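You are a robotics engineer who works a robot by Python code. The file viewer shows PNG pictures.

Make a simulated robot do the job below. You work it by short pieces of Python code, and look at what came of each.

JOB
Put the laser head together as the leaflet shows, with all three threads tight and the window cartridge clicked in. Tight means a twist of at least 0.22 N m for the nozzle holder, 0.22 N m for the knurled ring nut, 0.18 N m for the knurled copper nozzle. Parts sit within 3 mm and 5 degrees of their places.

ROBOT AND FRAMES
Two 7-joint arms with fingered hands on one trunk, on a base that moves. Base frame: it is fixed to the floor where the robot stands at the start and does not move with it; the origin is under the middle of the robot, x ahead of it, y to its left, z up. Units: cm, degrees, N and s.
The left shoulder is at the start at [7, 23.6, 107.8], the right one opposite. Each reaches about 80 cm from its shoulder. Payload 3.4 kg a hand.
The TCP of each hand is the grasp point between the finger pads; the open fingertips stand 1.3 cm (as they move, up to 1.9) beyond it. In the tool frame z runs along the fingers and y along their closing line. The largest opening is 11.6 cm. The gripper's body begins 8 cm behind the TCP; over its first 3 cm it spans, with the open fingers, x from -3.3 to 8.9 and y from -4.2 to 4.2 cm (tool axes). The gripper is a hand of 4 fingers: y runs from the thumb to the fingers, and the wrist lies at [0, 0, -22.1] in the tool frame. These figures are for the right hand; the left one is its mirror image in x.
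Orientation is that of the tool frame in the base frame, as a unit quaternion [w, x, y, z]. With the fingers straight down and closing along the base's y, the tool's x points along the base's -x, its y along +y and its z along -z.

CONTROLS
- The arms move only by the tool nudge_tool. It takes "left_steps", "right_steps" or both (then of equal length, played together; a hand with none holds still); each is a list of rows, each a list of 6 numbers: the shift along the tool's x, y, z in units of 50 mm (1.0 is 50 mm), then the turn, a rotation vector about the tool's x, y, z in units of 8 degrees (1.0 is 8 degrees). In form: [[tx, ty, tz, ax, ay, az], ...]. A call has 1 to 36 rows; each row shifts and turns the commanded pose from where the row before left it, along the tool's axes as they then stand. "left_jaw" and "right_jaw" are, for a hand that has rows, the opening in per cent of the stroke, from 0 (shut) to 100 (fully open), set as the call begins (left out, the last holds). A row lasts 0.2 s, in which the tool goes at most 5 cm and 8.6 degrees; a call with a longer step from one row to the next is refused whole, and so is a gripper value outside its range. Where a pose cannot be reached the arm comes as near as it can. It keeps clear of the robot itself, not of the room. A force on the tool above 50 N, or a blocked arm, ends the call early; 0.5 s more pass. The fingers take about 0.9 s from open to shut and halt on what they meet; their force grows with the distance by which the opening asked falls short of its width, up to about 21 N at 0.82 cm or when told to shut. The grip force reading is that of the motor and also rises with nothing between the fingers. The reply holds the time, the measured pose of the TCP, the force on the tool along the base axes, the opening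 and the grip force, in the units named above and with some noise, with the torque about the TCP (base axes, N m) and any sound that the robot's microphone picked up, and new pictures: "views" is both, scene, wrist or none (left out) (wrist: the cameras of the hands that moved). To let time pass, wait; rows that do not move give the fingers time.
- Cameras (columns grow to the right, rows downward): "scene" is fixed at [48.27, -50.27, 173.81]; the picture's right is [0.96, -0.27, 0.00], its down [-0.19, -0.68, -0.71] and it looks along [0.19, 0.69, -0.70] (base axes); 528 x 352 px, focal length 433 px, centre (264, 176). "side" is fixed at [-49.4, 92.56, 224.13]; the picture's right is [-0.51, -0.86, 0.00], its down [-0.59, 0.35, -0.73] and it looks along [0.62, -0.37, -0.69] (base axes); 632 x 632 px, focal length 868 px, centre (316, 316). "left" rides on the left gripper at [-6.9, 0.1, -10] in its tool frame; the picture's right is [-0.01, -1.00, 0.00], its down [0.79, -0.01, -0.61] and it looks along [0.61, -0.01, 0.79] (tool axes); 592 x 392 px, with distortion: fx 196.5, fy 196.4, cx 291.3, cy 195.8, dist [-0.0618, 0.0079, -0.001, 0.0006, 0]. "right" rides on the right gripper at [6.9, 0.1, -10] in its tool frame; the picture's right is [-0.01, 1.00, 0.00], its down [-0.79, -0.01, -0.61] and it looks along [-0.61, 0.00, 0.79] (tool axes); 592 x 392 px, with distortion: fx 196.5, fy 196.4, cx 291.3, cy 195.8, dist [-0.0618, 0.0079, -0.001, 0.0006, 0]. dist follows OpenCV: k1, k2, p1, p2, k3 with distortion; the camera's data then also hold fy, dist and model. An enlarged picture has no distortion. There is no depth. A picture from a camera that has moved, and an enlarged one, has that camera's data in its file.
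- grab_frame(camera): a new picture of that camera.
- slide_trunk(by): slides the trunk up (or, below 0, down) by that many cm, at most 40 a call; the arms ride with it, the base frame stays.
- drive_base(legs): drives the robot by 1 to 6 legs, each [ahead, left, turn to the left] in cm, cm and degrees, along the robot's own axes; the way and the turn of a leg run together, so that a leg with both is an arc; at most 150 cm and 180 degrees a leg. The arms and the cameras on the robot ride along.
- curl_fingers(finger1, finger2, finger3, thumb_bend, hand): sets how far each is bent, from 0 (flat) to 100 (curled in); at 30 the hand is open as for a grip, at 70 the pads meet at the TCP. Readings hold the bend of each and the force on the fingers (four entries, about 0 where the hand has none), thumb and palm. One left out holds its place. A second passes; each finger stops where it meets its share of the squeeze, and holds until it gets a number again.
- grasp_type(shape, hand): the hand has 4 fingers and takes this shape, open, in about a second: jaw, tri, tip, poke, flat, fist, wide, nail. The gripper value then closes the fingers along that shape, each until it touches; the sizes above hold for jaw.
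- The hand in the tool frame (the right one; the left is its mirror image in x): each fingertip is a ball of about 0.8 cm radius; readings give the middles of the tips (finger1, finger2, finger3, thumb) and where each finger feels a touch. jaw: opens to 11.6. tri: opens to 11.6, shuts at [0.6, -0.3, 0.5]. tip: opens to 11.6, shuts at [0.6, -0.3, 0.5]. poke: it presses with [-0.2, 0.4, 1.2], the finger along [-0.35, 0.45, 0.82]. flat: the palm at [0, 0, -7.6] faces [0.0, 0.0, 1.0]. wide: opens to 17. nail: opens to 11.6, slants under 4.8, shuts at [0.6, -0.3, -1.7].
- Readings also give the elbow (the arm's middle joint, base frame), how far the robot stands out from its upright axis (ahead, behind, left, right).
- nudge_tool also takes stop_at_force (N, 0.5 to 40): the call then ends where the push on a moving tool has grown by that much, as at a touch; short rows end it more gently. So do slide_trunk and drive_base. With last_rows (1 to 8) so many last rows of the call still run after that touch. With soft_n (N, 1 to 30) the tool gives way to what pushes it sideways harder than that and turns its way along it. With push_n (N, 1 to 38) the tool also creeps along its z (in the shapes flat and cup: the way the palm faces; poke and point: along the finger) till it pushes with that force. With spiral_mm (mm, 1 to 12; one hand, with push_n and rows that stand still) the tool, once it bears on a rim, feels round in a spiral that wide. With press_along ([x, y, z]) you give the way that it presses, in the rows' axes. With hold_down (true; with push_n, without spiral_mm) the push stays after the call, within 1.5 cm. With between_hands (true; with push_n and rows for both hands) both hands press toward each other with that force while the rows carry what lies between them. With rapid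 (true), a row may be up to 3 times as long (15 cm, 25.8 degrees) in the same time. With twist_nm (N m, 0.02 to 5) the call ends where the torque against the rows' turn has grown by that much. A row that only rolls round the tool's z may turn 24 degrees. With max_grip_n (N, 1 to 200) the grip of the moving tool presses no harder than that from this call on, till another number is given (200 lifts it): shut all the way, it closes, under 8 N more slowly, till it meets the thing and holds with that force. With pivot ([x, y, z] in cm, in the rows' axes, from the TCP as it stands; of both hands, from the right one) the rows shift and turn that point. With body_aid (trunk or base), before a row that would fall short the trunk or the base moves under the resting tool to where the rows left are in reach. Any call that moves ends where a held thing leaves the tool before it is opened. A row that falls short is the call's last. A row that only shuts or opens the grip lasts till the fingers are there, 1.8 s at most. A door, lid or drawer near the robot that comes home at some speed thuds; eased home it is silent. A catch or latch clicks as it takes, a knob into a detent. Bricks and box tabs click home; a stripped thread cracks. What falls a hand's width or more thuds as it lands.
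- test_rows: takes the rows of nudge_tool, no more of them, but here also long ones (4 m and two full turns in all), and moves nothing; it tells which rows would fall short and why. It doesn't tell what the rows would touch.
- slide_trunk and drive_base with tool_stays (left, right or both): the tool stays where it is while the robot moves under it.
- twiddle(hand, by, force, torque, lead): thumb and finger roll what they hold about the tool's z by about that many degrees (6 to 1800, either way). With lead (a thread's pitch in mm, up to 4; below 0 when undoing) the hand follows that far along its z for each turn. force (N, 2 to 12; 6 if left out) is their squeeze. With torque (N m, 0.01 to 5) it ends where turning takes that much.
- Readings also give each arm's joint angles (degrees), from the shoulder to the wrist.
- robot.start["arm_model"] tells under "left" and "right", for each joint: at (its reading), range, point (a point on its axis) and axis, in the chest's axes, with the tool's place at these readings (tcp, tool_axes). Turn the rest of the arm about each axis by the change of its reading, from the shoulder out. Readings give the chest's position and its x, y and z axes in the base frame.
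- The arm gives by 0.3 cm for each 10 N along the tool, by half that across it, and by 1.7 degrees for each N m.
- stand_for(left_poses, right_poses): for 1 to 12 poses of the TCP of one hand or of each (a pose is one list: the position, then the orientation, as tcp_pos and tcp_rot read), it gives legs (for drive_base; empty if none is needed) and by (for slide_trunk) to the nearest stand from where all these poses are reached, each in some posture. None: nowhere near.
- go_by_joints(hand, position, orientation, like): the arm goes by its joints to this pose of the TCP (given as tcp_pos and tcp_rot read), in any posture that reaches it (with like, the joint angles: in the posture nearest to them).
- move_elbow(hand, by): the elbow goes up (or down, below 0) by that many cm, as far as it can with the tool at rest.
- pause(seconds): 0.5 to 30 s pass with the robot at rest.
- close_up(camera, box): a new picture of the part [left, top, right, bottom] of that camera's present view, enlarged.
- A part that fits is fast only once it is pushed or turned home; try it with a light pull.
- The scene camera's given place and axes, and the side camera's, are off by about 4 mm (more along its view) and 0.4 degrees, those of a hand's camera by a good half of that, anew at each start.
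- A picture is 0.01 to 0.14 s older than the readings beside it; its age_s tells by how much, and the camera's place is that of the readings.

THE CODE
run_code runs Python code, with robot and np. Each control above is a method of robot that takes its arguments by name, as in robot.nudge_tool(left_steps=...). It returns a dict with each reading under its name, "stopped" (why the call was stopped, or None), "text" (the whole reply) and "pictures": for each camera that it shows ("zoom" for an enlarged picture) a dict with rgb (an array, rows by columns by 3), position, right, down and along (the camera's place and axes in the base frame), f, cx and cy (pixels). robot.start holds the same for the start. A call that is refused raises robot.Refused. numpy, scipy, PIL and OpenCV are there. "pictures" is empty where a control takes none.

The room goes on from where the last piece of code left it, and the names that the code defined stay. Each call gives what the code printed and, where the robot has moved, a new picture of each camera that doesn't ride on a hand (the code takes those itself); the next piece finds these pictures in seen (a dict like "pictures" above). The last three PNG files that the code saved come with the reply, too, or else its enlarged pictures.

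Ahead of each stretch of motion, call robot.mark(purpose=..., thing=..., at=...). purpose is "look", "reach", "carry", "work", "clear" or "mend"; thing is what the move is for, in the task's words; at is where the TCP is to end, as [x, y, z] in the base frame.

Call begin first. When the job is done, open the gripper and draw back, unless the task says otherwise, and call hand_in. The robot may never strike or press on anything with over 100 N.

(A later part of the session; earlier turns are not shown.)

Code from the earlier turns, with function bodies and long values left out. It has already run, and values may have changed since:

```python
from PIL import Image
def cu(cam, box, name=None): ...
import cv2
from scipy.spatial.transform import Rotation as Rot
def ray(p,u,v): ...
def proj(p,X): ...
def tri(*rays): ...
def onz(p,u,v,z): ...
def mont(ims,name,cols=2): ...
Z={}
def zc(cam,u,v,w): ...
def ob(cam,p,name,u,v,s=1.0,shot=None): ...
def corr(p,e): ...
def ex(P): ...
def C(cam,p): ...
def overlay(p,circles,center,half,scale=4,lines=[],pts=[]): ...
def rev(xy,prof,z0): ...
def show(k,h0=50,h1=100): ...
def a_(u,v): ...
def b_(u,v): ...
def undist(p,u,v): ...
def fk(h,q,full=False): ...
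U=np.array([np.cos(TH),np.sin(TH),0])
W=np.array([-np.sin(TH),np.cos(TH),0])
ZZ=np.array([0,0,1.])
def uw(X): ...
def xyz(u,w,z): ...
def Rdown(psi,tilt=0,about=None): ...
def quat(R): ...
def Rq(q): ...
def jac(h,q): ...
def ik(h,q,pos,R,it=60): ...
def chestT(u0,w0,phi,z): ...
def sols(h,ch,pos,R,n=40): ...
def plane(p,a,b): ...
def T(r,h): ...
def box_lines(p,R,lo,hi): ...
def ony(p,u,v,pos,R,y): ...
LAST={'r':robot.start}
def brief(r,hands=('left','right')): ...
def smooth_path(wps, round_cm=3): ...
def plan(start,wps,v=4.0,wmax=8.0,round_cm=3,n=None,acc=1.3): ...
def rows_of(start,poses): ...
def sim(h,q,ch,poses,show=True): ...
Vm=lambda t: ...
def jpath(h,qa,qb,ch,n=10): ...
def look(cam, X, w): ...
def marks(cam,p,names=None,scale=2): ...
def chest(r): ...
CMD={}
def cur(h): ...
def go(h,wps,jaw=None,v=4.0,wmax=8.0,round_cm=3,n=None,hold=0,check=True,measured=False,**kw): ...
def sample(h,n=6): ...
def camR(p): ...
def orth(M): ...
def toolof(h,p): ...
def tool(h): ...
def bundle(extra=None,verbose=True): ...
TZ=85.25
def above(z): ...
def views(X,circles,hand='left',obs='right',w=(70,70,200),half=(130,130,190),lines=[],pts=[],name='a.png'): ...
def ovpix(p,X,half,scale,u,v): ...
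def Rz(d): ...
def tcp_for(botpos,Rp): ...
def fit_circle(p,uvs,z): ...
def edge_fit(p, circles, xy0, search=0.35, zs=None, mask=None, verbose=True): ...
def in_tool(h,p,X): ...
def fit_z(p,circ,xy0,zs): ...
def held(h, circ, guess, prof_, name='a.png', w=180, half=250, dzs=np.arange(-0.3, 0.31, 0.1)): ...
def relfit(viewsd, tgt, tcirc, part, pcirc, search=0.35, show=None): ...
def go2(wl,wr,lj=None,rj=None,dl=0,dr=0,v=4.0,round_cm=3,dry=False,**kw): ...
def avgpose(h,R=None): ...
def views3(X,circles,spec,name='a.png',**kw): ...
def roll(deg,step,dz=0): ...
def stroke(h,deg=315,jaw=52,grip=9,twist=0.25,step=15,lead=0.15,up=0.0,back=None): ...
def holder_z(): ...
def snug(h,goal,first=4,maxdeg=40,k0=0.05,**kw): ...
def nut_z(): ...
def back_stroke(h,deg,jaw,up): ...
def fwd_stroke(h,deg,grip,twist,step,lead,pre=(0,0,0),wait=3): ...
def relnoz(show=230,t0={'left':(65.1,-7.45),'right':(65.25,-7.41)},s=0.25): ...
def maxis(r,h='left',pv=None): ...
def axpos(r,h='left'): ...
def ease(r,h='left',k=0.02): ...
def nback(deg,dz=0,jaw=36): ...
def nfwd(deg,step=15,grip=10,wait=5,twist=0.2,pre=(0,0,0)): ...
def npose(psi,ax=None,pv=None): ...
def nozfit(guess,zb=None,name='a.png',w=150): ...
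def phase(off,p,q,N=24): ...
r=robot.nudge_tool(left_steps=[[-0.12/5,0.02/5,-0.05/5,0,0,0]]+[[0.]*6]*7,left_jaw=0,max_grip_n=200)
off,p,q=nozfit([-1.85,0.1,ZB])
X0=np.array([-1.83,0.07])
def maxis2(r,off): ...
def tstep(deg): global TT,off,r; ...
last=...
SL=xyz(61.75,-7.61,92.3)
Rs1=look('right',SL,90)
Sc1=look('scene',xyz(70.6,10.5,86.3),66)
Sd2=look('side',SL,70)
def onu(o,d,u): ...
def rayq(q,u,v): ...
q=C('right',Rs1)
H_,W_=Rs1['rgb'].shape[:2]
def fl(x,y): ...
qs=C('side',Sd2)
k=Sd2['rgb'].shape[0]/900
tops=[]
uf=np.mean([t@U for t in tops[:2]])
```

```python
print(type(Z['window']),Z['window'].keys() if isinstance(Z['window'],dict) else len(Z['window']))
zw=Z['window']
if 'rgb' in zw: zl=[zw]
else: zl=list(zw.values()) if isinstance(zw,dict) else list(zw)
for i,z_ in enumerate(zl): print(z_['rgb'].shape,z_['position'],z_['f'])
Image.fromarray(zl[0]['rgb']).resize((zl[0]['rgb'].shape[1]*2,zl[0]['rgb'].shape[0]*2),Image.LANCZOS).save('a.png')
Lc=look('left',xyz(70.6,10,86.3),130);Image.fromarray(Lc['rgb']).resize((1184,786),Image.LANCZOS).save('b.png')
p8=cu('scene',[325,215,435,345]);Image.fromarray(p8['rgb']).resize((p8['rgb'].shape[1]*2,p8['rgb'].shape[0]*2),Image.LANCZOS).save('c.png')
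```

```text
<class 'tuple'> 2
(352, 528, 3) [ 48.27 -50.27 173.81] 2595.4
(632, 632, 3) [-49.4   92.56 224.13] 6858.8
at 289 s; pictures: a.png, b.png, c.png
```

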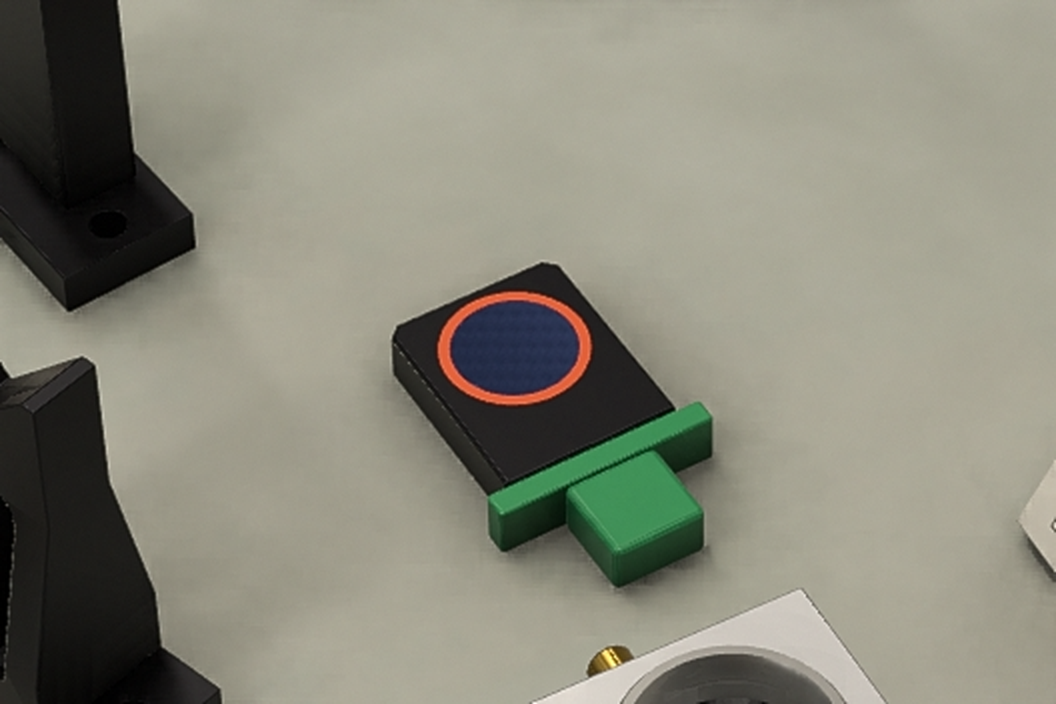

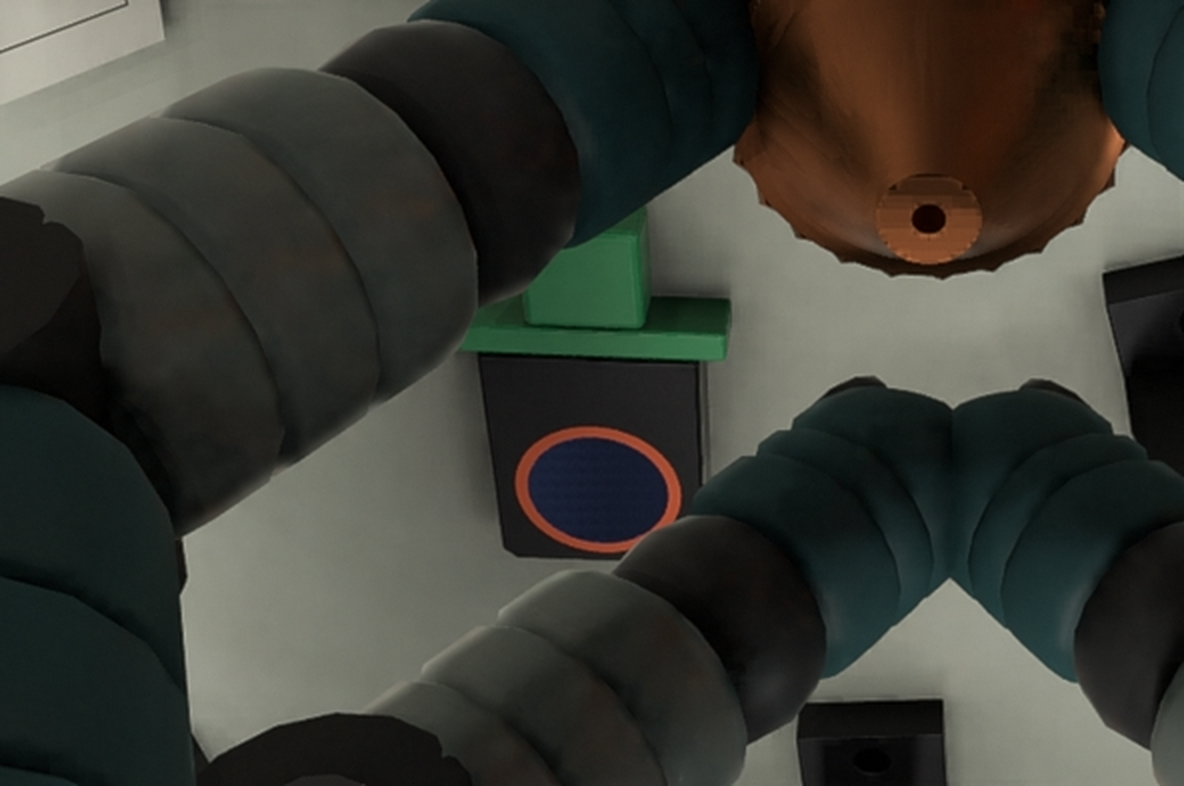

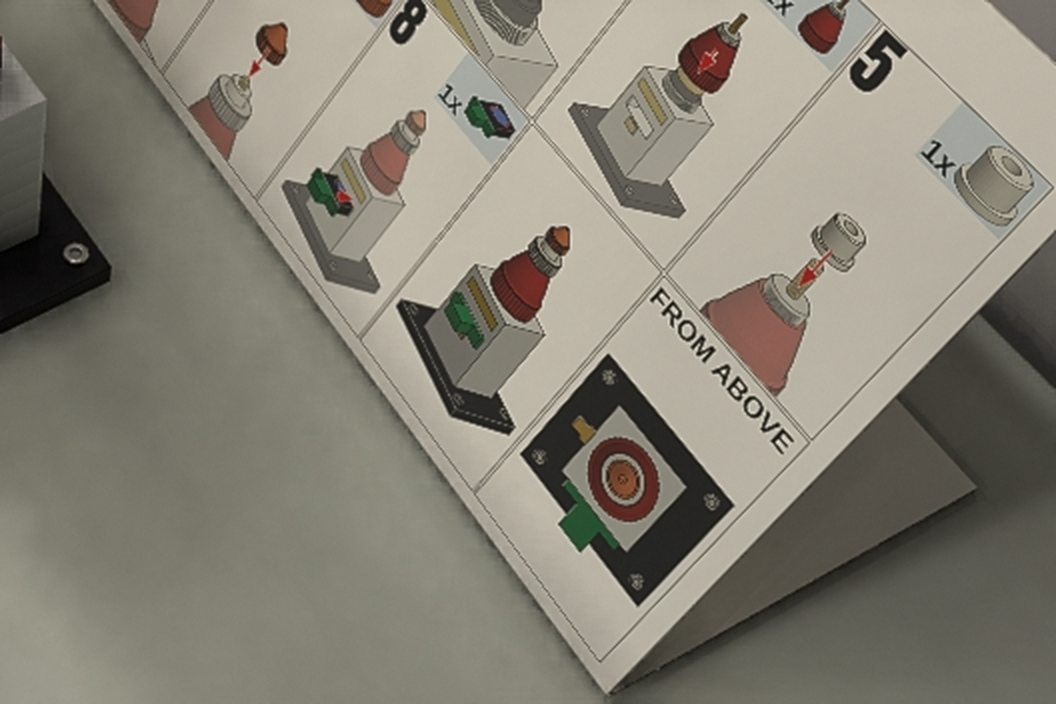

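```python
from scipy.optimize import least_squares
def cart_pts(s):
    L,b,h,tf,Wf,hf,Lt,Wt,ht,zt=s
    return dict(nL=(L-.25,b/2,h),nR=(L-.25,-b/2,h),nL2=(L,b/2-.25,h),nR2=(L,-b/2+.25,h),nLb=(L-.25,b/2,0),rL=(0,b/2,h),rR=(0,-b/2,h),
      fLi=(0,Wf/2,hf),fLo=(-tf,Wf/2,hf),fRi=(0,-Wf/2,hf),fRo=(-tf,-Wf/2,hf),fLob=(-tf,Wf/2,0),fLib=(0,Wf/2,0),fRob=(-tf,-Wf/2,0),
      tLr=(-tf,Wt/2,ht),tLe=(-tf-Lt,Wt/2,ht),tRe=(-tf-Lt,-Wt/2,ht),tRr=(-tf,-Wt/2,ht),tLeb=(-tf-Lt,Wt/2,zt),tReb=(-tf-Lt,-Wt/2,zt))
def cartT(u,w,az,z=TZ):
    a=np.radians(az);x=U*np.cos(a)+W*np.sin(a);return xyz(u,w,z),np.stack([x,np.cross(ZZ,x),ZZ],1)
obs=dict(nL=(392,341),nL2=(398,326),nR2=(543,263),nR=(558,266),nLb=(393,374),rL=(504,484),rR=(674,408),fLi=(489,494),fLo=(501,511),fRi=(698,402),fRo=(712,418),fLob=(503,551),fLib=(490,532),fRob=(712,456),
 tLr=(566,487),tLe=(618,555),tRe=(704,516),tRr=(654,450),tLeb=(618,588),tReb=(704,548))
qs=C('scene',zl[0])
def res(x):
    o,R=cartT(*x[:3]);P_=cart_pts(x[3:]);return np.concatenate([proj(qs,o+R@np.array(P_[k]))-((np.array(v)+.5)/2-.5) for k,v in obs.items()])
f=least_squares(res,[70.8,8.8,92,5.5,4.3,1.25,.55,5.6,1.5,2.1,2.2,1.3,0.1]);print(np.round(f.x,2),np.abs(f.fun).max());CS=f.x[3:];CP=f.x[:3]
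def cart_lines(o,R,s=None):
    L,b,h,tf,Wf,hf,Lt,Wt,ht,zt=CS if s is None else s;out=[]
    for x0,x1,y,z0,z1 in((0,L,b/2,0,h),(-tf,0,Wf/2,0,hf),(-tf-Lt,-tf,Wt/2,zt,ht)):
        c=[(x0,y),(x1,y),(x1,-y),(x0,-y)]
        for i in range(4):
            a,b_=c[i],c[(i+1)%4]
            out+= [((*a,z1),(*b_,z1)),((*a,z0),(*b_,z0)),((*a,z0),(*a,z1))]
    return [(o+R@np.array(a),o+R@np.array(b_)) for a,b_ in out]
```

```text
[70.71  8.7  92.52  5.53  4.43  1.25  0.68  5.47  1.28  2.31  2.25  1.17  0.06] 1.6809176391309961
at 289 s; pictures: none, as the robot has not moved
```

```python
o,Rc=cartT(*CP)
ims=[overlay(C('scene',zl[0]),[],o,110,3.2,lines=cart_lines(o,Rc)),overlay(C('side',zl[1]),[],o,220,1.6,lines=cart_lines(o,Rc))]
mont(ims,'a.png',2)
Image.fromarray(overlay(C('left',Lc),[],o,150,3,lines=cart_lines(o,Rc))).save('b.png')
print(robot.start['arm_model']['left'])
```

```text
{'at': [16.91, 123.13, 20.11, 104.54, -45.42, 113.53, -64.7], 'range': [[-66.0, 170.0], [-23.0, 147.0], [-147.0, 147.0], [2.0, 144.0], [-164.0, 164.0], [-115.0, 115.0], [-172.0, 172.0]], 'point': [[6.82, 16.77, 0.04], [6.82, 23.46, 0.05], [5.5, 30.33, 4.35], [4.77, 45.81, 15.95], [12.96, 44.18, 21.69], [30.04, 36.07, 29.96], [30.05, 36.08, 24.46]], 'axis': [[0.0, -1.0, -0.0013], [0.9563, -0.0004, 0.2925], [0.1599, -0.8367, -0.5238], [0.5589, 0.5141, -0.6507], [-0.8278, 0.3927, -0.4007], [0.4276, 0.904, 0.0028], [-0.0026, -0.0018, 1.0]], 'slides': [False, False, False, False, False, False, False], 'tcp': [30.1, 36.12, 7.82], 'tool_axes': [[-1.0, 0.0003, -0.0026], [0.0003, 1.0, 0.0018], [0.0026, 0.0018, -1.0]]}
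at 289 s; pictures: a.png, b.png
```

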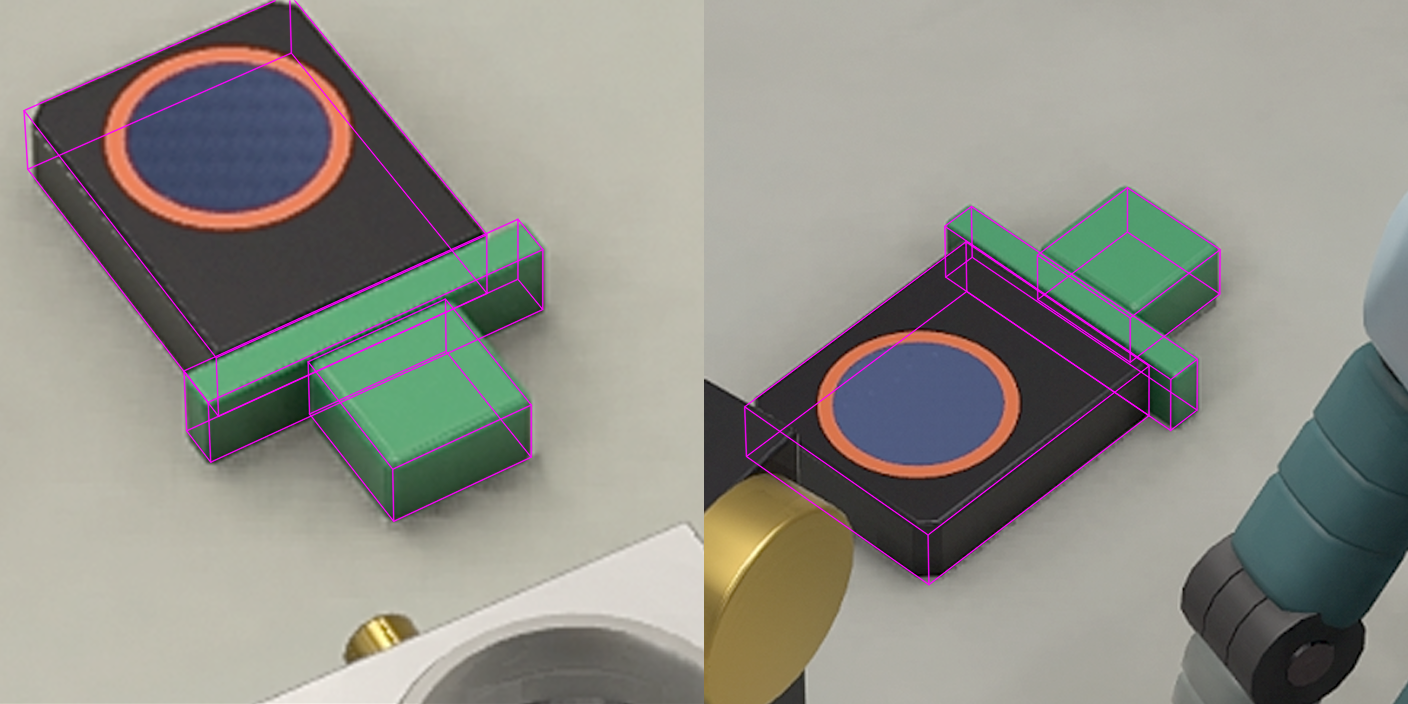

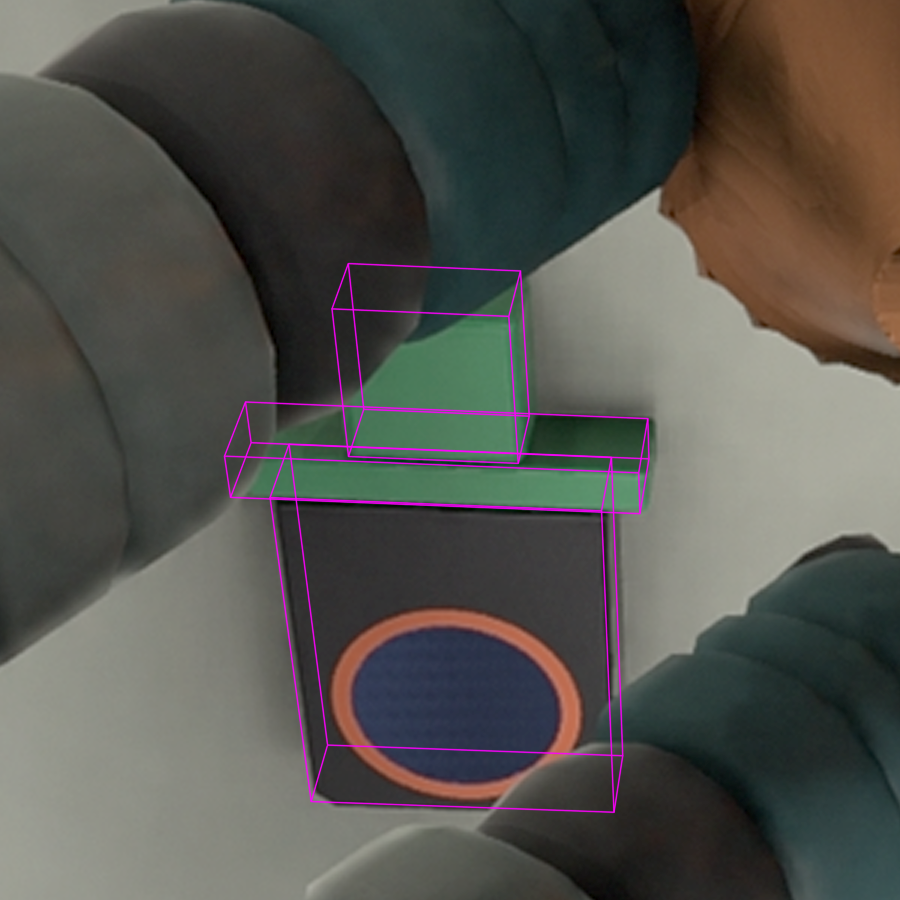

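```python
o,Rc=cartT(*CP)
Rp=Rdown(CP[2]);Pp=o+Rc@np.array([0.18,0,0]);Pp[2]=86.45;print(uw(Pp))
def inpose(depth,tilt):
    # pinch point for a nose that is 'depth' inside the face
    pin=xyz(61.75+depth-5.5-1.72,-7.63,92.08-0.625+0.75);R=Rdown(0,tilt);return (pin-R@np.array([-1.9,0,0.45]),R)
print(uw(Rdown(0,30)[:,2]),uw(Rdown(0,30)[:,0]))
poses=[(xyz(65.2,-1,105.8),Rdown(94)),(Pp+[0,0,12],Rp),(Pp,Rp),(Pp+[0,0,14],Rp),(xyz(55,2,101),Rdown(30)),inpose(-1.5,0),inpose(1.2,0),inpose(2.5,15),inpose(5.5,32),inpose(0,32)]
for p_ in poses: print(uw(p_[0]))
sim('left',np.array(r['left_joint angles']),chest(r),poses)
sim('right',np.array(r['right_joint angles']),chest(r),[(xyz(38,-16,111),Rdown(-170)),(xyz(34,-25,110),Rdown(-155))])
```

```text
[70.71  8.88 86.45]
[ 0.5  -0.   -0.87] [0.87 0.   0.5 ]
[ 65.2  -1.  105.8]
[70.71  8.88 98.45]
[70.71  8.88 86.45]
[ 70.71   8.88 100.45]
[ 55.   2. 101.]
[54.93 -7.63 92.66]
[57.63 -7.63 92.66]
[58.75 -7.63 93.13]
[61.4  -7.63 93.59]
[55.9  -7.63 93.59]
  end q [  97.  -13. -101.   85. -105.  101. -136.] maxerr 0.01 elbow [ 63.  16. 118.] min elbow z 113
  end q [123.  84. -92. 119. -71. 115.  68.] maxerr 0.00 elbow [  7. -24. 118.] min elbow z 118
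at 289 s; pictures: none, as the robot has not moved
```

```python
robot.mark(purpose='reach',thing='window cartridge',at=[float(x) for x in Pp])
CMD.clear()
r=go2([(xyz(64.8,-0.3,106),Rdown(94)),(Pp+[0,0,13],Rp),(Pp+[0,0,3.3],Rp)],[(xyz(38,-27,110),Rdown(-150))],lj=55,dl=3,dr=3,v=3.0,round_cm=3)
Lh=look('left',o+[0,0,1],200)
Image.fromarray(overlay(C('left',Lh),[],o+[0,0,1],290,1.7,lines=cart_lines(o,Rc))).save('b.png')
```

```text
15 every row is in reach min tcp distance 22.1
t 295.0 stopped: None
  left uw [70.82  9.11 89.67] psi 92.7 zdir [0.0, 0.0, -1.0] F [-0.8, -0.3, -0.1] M [0.03, 0.02, 0.0] gap 6.31 grip 0.1
    q [86.4, 43.7, -92.0, 110.2, -94.1, 86.7, -73.5] elbow [ 75.17  39.44 113.66]
  right uw [ 38.11 -26.84 110.16] psi -150.0 zdir [-0.002, -0.0, -1.0] F [0.3, -0.7, 0.3] M [0.0, 0.01, -0.01] gap 8.56 grip 0.0
    q [119.6, 75.6, -91.8, 110.4, -73.0, 112.4, 60.9] elbow [ 10.07 -24.3  119.85]
  text: left joints allow a turn about the tool's z of: [90.0, -240.0] | right joints allow a turn about the tool's z of: [110.0, -230.0]
at 295 s; pictures: scene, side, b.png
```

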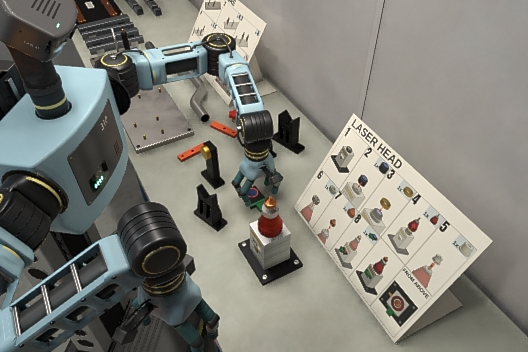

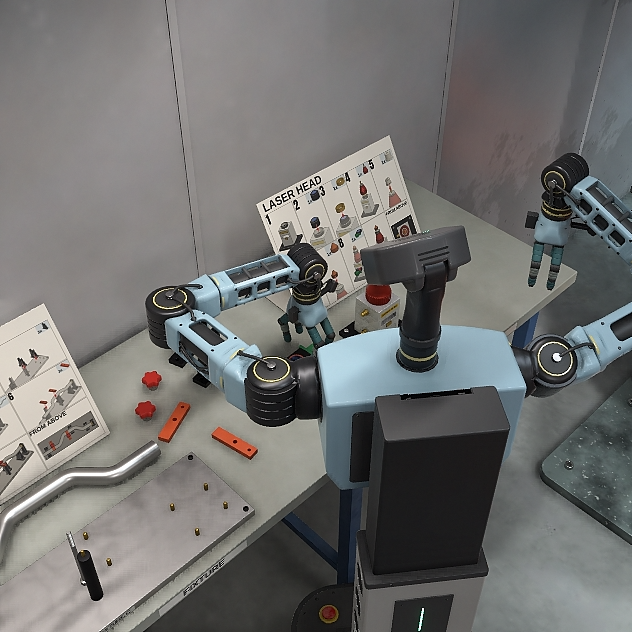

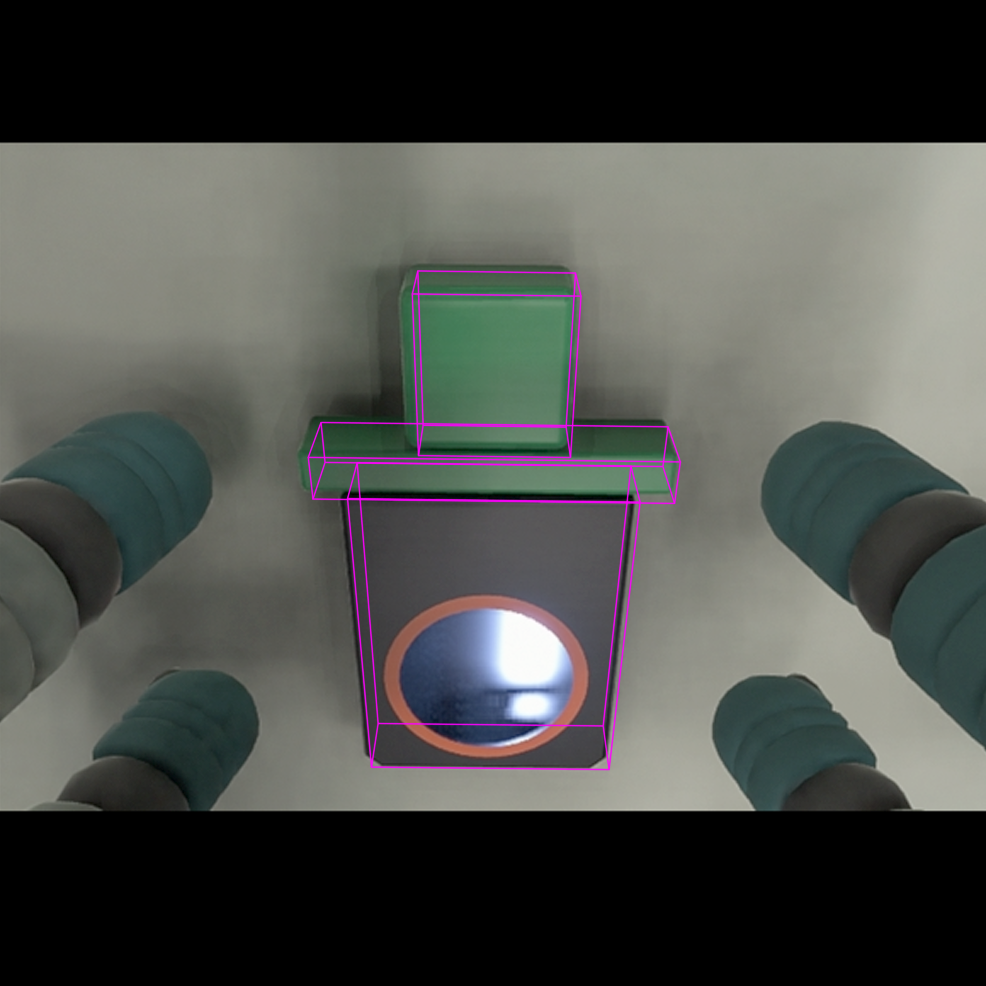

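```python
from scipy.optimize import minimize
def segs2pts(segs,step=0.15):
    Pn=[];Tn=[]
    for a,b_ in segs:
        a=np.array(a,float);b_=np.array(b_,float);n=max(2,int(np.linalg.norm(b_-a)/step));t=np.linspace(0,1,n)[:,None];Pn.append(a+t*(b_-a));Tn.append(np.tile((b_-a)/np.linalg.norm(b_-a),(n,1)))
    return np.vstack(Pn),np.vstack(Tn)
def circ2pts(c,r_,n=60):
    t=np.linspace(0,2*np.pi,n,endpoint=False);return np.array(c)+np.stack([r_*np.cos(t),r_*np.sin(t),0*t],1),np.stack([-np.sin(t),np.cos(t),0*t],1)
def edge_score(q,sig):
    g=cv2.GaussianBlur(255*(q['rgb'].astype(np.float32)/255)**0.7,(0,0),sig);gx=cv2.Sobel(g,cv2.CV_32F,1,0);gy=cv2.Sobel(g,cv2.CV_32F,0,1)
    def sc(X,Tn):
        uv=proj(q,X);t=proj(q,X+0.01*Tn)-uv;t/=np.linalg.norm(t,axis=1)[:,None]
        mx=uv[:,0].astype(np.float32)[None];my=uv[:,1].astype(np.float32)[None]
        a=cv2.remap(gx,mx,my,cv2.INTER_LINEAR)[0];b_=cv2.remap(gy,mx,my,cv2.INTER_LINEAR)[0]
        return np.mean(np.sqrt(np.linalg.norm(a*t[:,1:2]-b_*t[:,0:1],axis=1)))
    return sc
def pose_fit(q,model,o,R,dof,sigs=(4,2,1.1)):
    # dof: indices into (x,y,z,rx,ry,rz) in the model's frame
    x=np.zeros(len(dof))
    def mk(x):
        v=np.zeros(6);v[list(dof)]=x;return o+R@v[:3],R@Rot.from_rotvec(v[3:]/5).as_matrix()
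    for s in sigs:
        sc=edge_score(q,s)
        def cost(x):
            o1,R1=mk(x);return -sc(o1+model[0]@R1.T,model[1]@R1.T)
        f=minimize(cost,x,method='Nelder-Mead',options=dict(initial_simplex=np.vstack([x,x+np.eye(len(x))*0.03*s]),xatol=1e-3,fatol=1e-4));x=f.x
    return (*mk(x),-f.fun)
CS=np.array([5.5,4.42,1.25,0.68,5.55,1.28,2.3,2.35,1.17,0.05])
def cart_model(xw=3.55,full=True):
    L,b,h,tf,Wf,hf,Lt,Wt,ht,zt=CS
    s=[((3.0,y,h),(L-.3,y,h)) for y in(b/2,-b/2)]+[((L,-1.9,h),(L,1.9,h)),((0,-2,hf),(0,2,hf))]+[((.1,y,h),(1.0,y,h)) for y in(b/2,-b/2)]
    if full: s+=[((-tf,y,.6),(0,y,hf-.1)) for y in ()]+[((-tf-.2,y,ht-.1),(-tf-Lt+.2,y,ht-.1)) for y in(Wt/2,-Wt/2)]+[((1,y,h),(3,y,h)) for y in(b/2,-b/2)]
    P1,T1=segs2pts(s);P2,T2=circ2pts((xw,0,h+.01),1.62);P3,T3=circ2pts((xw,0,h+.01),1.38)
    return np.vstack([P1,P2,P3]),np.vstack([T1,T2,T3])
q=C('left',Lh)
# window ring: centre and radii from the orange pixels
g=Lh['rgb'].astype(float);m=(g[...,0]>g[...,1]*1.45)&(g[...,0]>g[...,2]*1.8)&(g[...,0]>70);yy,xx=np.nonzero(m)
Pw=np.array([Rc.T@(onz(q,a,b_,TZ+1.26)-o) for a,b_ in zip(xx,yy)]);c=(Pw.max(0)+Pw.min(0))/2;rr=np.linalg.norm((Pw-c)[:,:2],axis=1);print('ring',c,np.percentile(rr,[2,98]))
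```

```text
ring [ 3.49 -0.1   1.26] [1.52 1.77]
at 295 s; pictures: none, as the robot has not moved
```

```python
def cart_model(xw=3.52,full=True):
    L,b,h,tf,Wf,hf,Lt,Wt,ht,zt=CS
    s=[((3.3,y,h),(L-.3,y,h)) for y in(b/2,-b/2)]+[((L,-1.9,h),(L,1.9,h)),((0,-2,hf),(0,2,hf))]+[((.1,y,h),(1.0,y,h)) for y in(b/2,-b/2)]
    if full: s+=[((-tf-.2,y,ht-.1),(-tf-Lt+.2,y,ht-.1)) for y in(Wt/2,-Wt/2)]+[((1,y,h),(3.3,y,h)) for y in(b/2,-b/2)]
    P1,T1=segs2pts(s);P2,T2=circ2pts((xw,0,h+.01),1.75);P3,T3=circ2pts((xw,0,h+.01),1.5)
    return np.vstack([P1,P2,P3]),np.vstack([T1,T2,T3])
P,R=toolof('left',Lh)
for xw in(3.45,3.52,3.6):
  for dof in((0,1,5),(0,1,2,5)):
    o1,R1,s=pose_fit(q,cart_model(xw),o,Rc,dof);print(xw,dof,'score %.2f'%s,uw(o1),'in tool',R.T@(o1-P),'yaw',np.degrees(Rot.from_matrix(Rc.T@R1).as_rotvec())[2],'rel yaw',np.degrees(np.arctan2(R1[:,0]@R[:,1],R1[:,0]@R[:,0])))
o1,R1,s=pose_fit(q,cart_model(3.52),o,Rc,(0,1,5))
Image.fromarray(overlay(q,[(*(o1+R1@[3.52,0,1.26]),1.75)],o+[0,0,1],200,2.5,lines=cart_lines(o1,R1))).save('b.png')
print(uw(P),LAST['r']['left_fingertips'])
```

```text
3.45 (0, 1, 5) score 14.71 [70.82  8.7  85.25] in tool [-0.18  0.03  4.54] yaw 0.15199794027385688 rel yaw 0.06376044026473765
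3.45 (0, 1, 2, 5) score 15.09 [70.82  8.63 85.35] in tool [-0.25  0.03  4.45] yaw 0.2369266797525847 rel yaw -0.02116828181831177
3.52 (0, 1, 5) score 14.53 [70.82  8.67 85.25] in tool [-0.21  0.02  4.54] yaw 0.14796841457027549 rel yaw 0.06778996513836888
3.52 (0, 1, 2, 5) score 14.70 [70.83  8.48 85.45] in tool [-0.4   0.03  4.35] yaw 0.2440472943484266 rel yaw -0.028288894964073233
3.6 (0, 1, 5) score 13.67 [70.82  8.56 85.25] in tool [-0.32  0.03  4.55] yaw 0.1374510418707478 rel yaw 0.07830733566969594
3.6 (0, 1, 2, 5) score 14.44 [70.83  8.48 85.4 ] in tool [-0.41  0.03  4.4 ] yaw 0.2329462870274598 rel yaw -0.01718788990434386
[70.78  8.89 89.79] [[-1.87, 4.01, 0.49], [1.92, 4.08, 0.52], [1.96, -4.05, 0.56], [-1.86, -3.97, 0.37]]
at 295 s; pictures: b.png
```

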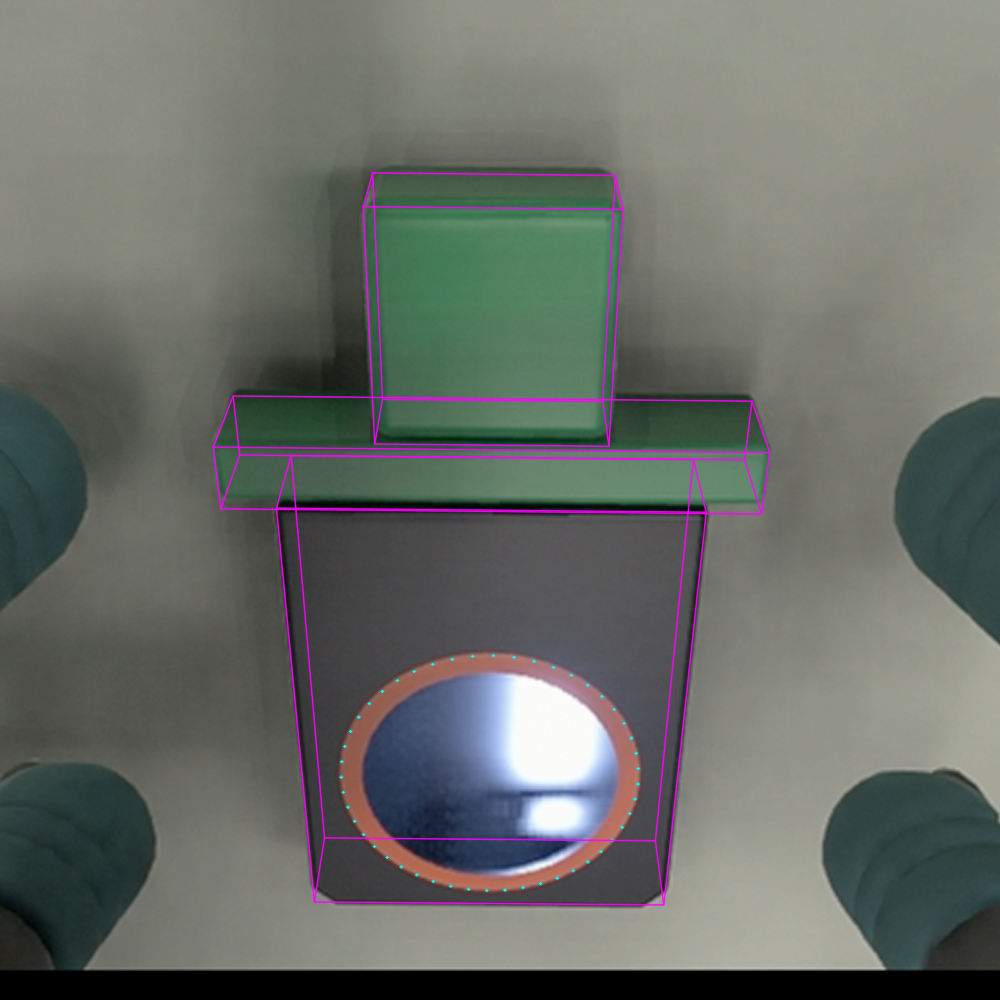

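```python
rows=[[-0.1/5,0.0,1.0/5,0,0,0],[-0.1/5,0.0,1.0/5,0,0,0],[0,0,.6/5,0,0,0],[0,0,.35/5,0,0,0]]+[[0,0,.15/5,0,0,0]]*4
r=robot.nudge_tool(left_steps=rows,stop_at_force=2.5);brief(r,('left',));CMD.pop('left',None)
print(r['left_finger forces'])
Lg=look('left',o+[0,0,1],260);q=C('left',Lg);P,R=toolof('left',Lg)
o2,R2,s=pose_fit(q,cart_model(3.48),o1,R1,(0,1,2,5));print(s,uw(o2),'in tool',R.T@(o2-P),uw(P))
Image.fromarray(overlay(q,[(*(o2+R2@[3.48,0,1.26]),1.75)],o+[0,0,1],260,1.9,lines=cart_lines(o2,R2))).save('b.png')
```

```text
t 297.8 stopped: stopped in row 8 (left hand): the force on the tool changed by as much as was asked; the commanded pose now lies on the row's line, as far along as the tool got
  left uw [70.82  8.83 86.38] psi 92.7 zdir [0.003, -0.0, -1.0] F [0.1, 0.7, 1.6] M [0.0, -0.01, 0.0] gap 6.31 grip 0.1
    q [83.0, 42.7, -94.2, 108.6, -97.9, 83.2, -73.6] elbow [ 74.78  38.9  112.69]
  text: left joints allow a turn about the tool's z of: [90.0, -250.0] | stopped in row 8 (left hand): the force on the tool changed by as much as was asked; the commanded pose now lies on the row's line, as far along as the tool got
[0.4, 0.2, 0.8, 0.1, 0.1, 0.0]
14.45179145654849 [70.77  8.59 85.4 ] in tool [-0.24  0.08  0.96] [70.68  8.83 86.36]
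at 298 s; pictures: scene, side, b.png
```

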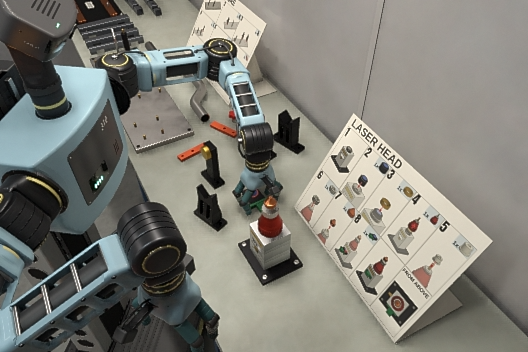

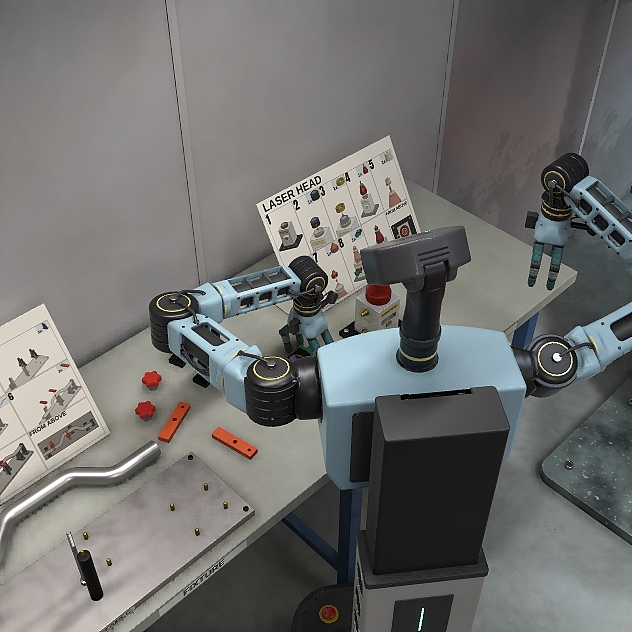

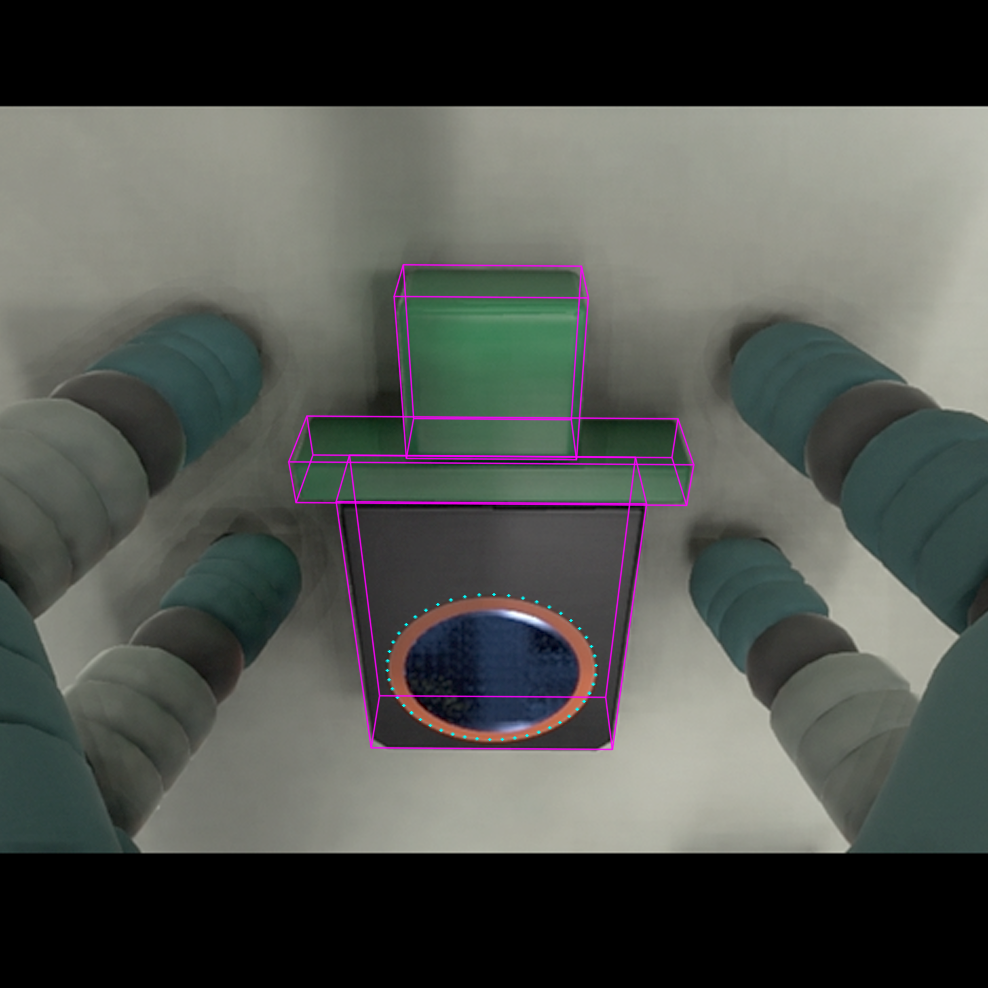

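```python
r=robot.nudge_tool(left_steps=[[0,0,-.04/5,0,0,0]]+[[0.]*6]*7,left_jaw=0,max_grip_n=14);brief(r,('left',))
print(r['left_fingertips'],r['left_finger forces'],r.get('left_touch'))
Lg=look('left',o+[0,0,1],260);q=C('left',Lg);P,R=toolof('left',Lg)
o2=P+R@np.array([-0.13,0.05,1.15])
o2,R2,s=pose_fit(q,cart_model(3.48,False),o2,R1,(0,1,5),sigs=(2,1.1));CO=R.T@(o2-P);CR=R.T@R2;print(s,uw(o2),'in tool',CO,uw(P))
Image.fromarray(overlay(q,[(*(o2+R2@[3.48,0,1.26]),1.75)],o+[0,0,1],260,1.9,lines=cart_lines(o2,R2))).save('b.png')
```

```text
t 300.0 stopped: None
  left uw [70.88  8.86 86.39] psi 92.7 zdir [0.003, -0.0, -1.0] F [0.4, 0.7, -0.2] M [0.04, 0.01, 0.0] gap 2.75 grip 14.6
    q [83.1, 42.7, -94.1, 108.6, -97.8, 83.3, -73.7] elbow [ 74.82  38.9  112.72]
  text: left joints allow a turn about the tool's z of: [90.0, -250.0]
[[-1.85, 1.76, 0.36], [1.87, 2.82, 0.49], [1.92, -2.75, 0.37], [-1.78, -1.69, 0.44]] [11.2, 10.7, 10.3, 0.0, 11.4, 0.1] [[-1.86, 1.18, 0.43], [1.85, 2.22, 0.53], [1.93, -2.27, 0.26], [-1.75, -1.23, 0.36]]
16.213619949794545 [70.8   8.93 85.23] in tool [-0.03  0.04  1.15] [70.76  8.95 86.38]
at 300 s; pictures: scene, side, b.png
```

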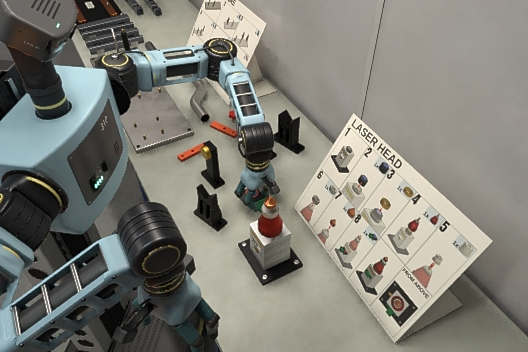

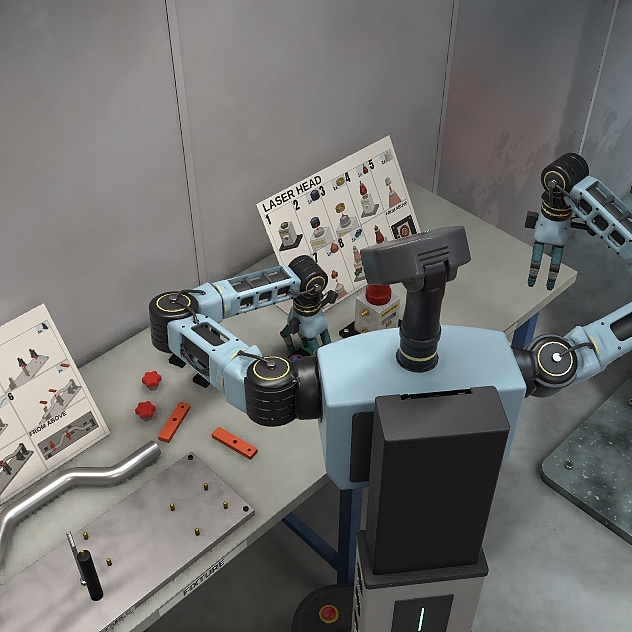

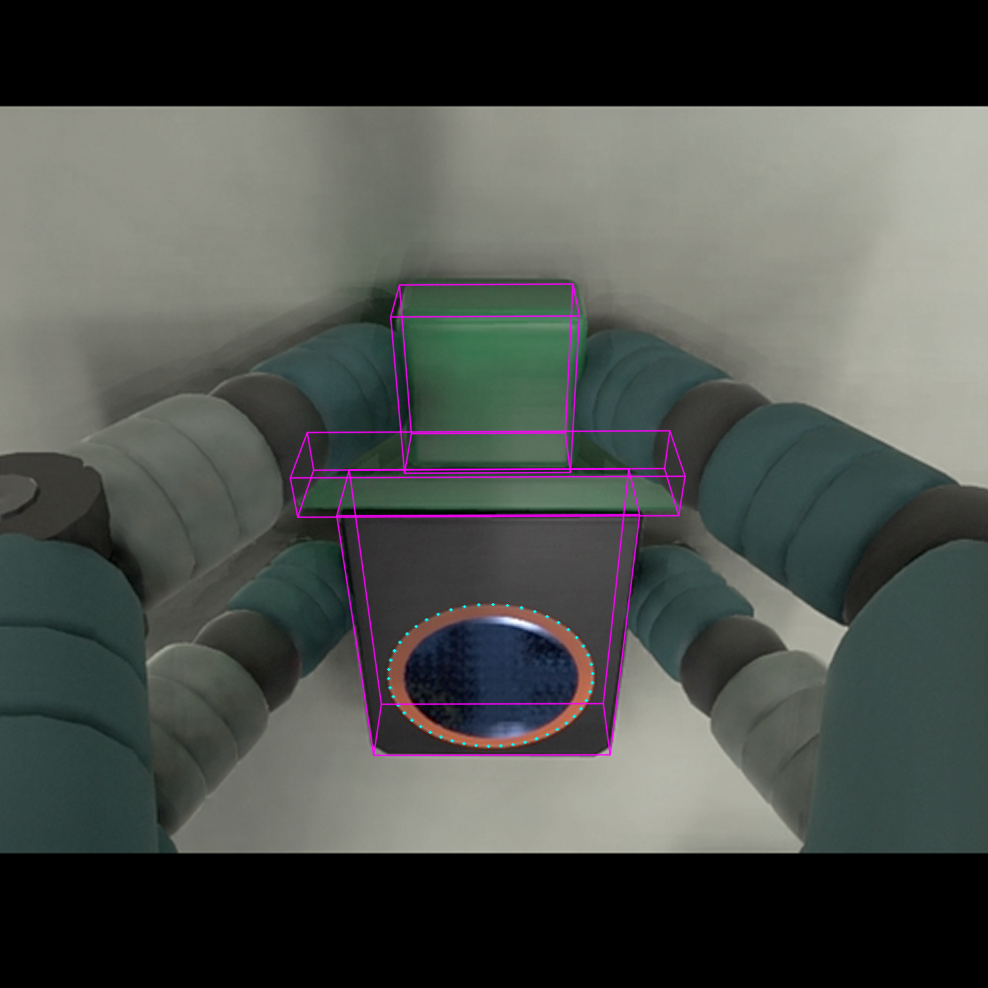

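```python
SLOT=xyz(61.75,-7.63,92.08)
CO=np.array([-0.05,0.02,1.15])
def slotpose(depth):
    R=Rdown(0);oc=SLOT+U*(depth-5.5)-ZZ*0.625;return (oc-R@CO,R)
pre=slotpose(-0.9);print(uw(pre[0]))
robot.mark(purpose='carry',thing='window cartridge',at=[float(x) for x in slotpose(1.0)[0]])
CMD.pop('left',None)
r=go('left',[(xyz(70.8,8.9,89.5),Rdown(92.7)),(xyz(70.5,8.9,100),Rdown(85)),(xyz(60,6,100.3),Rdown(45)),(xyz(53.8,-1.5,99.5),Rdown(10)),(xyz(53.6,-7.63,92.7),Rdown(0)),pre],v=3.0,round_cm=2.5)
print(r['left_fingertips'],r['left_finger forces'])
Ls=look('left',SLOT-U*2.0,240);q=C('left',Ls);P,R=toolof('left',Ls)
o3,R3,s=pose_fit(q,cart_model(3.48,False),P+R@CO,R@CR,(0,1,5),sigs=(2,1.1));print(s,'in tool',R.T@(o3-P),uw(o3),uw(R3[:,0]))
def body_lines(c=np.zeros(3)):
    f=lambda w,z,u=61.75:xyz(u,w,z)+c;L=[]
    for w0,w1,z0,z1 in((-5.19,-10.07,91.28,92.88),(-4.16,-11.08,86.47,96.12)):
        L+=[(f(w0,z0),f(w1,z0)),(f(w0,z1),f(w1,z1)),(f(w0,z0),f(w0,z1)),(f(w1,z0),f(w1,z1))]
    return L
Image.fromarray(overlay(q,[],SLOT-U*2,280,1.8,lines=cart_lines(o3,R3)+body_lines())).save('a.png')
Ss=look('scene',SLOT-U*1.5,66);Image.fromarray(overlay(C('scene',Ss),[],SLOT-U*1.5,170,3,lines=cart_lines(o3,R3)+body_lines())).save('b.png')
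Rs=look('right',SLOT-U*1.5,75);Image.fromarray(overlay(C('right',Rs),[],SLOT-U*1.5,200,2.5,lines=cart_lines(o3,R3)+body_lines())[::-1,::-1].copy()).save('c.png')
```

```text
[55.4  -7.61 92.61]
t 304.6 stopped: None
  left uw [55.22 -7.51 92.63] psi -0.4 zdir [-0.0, -0.002, -1.0] F [0.5, -0.5, -1.5] M [0.0, 0.05, -0.04] gap 2.74 grip 14.3
    q [89.5, 0.9, -89.6, 84.0, -90.6, 90.1, -150.1] elbow [ 67.96  20.47 114.8 ]
  text: left joints allow a turn about the tool's z of: [20.0, -320.0]
  rows 20 err [-0.18  0.1   0.03] [-0.11 -0.01 -0.38]
[[-1.85, 1.76, 0.36], [1.86, 2.69, 0.57], [1.92, -2.75, 0.37], [-1.78, -1.69, 0.44]] [12.1, 11.5, 11.2, 0.1, 12.5, 0.0]
14.507651338962935 in tool [-0.07  0.    1.15] [55.13 -7.32 91.49] [ 1. -0. -0.]
at 305 s; pictures: scene, side, a.png, b.png, c.png
```

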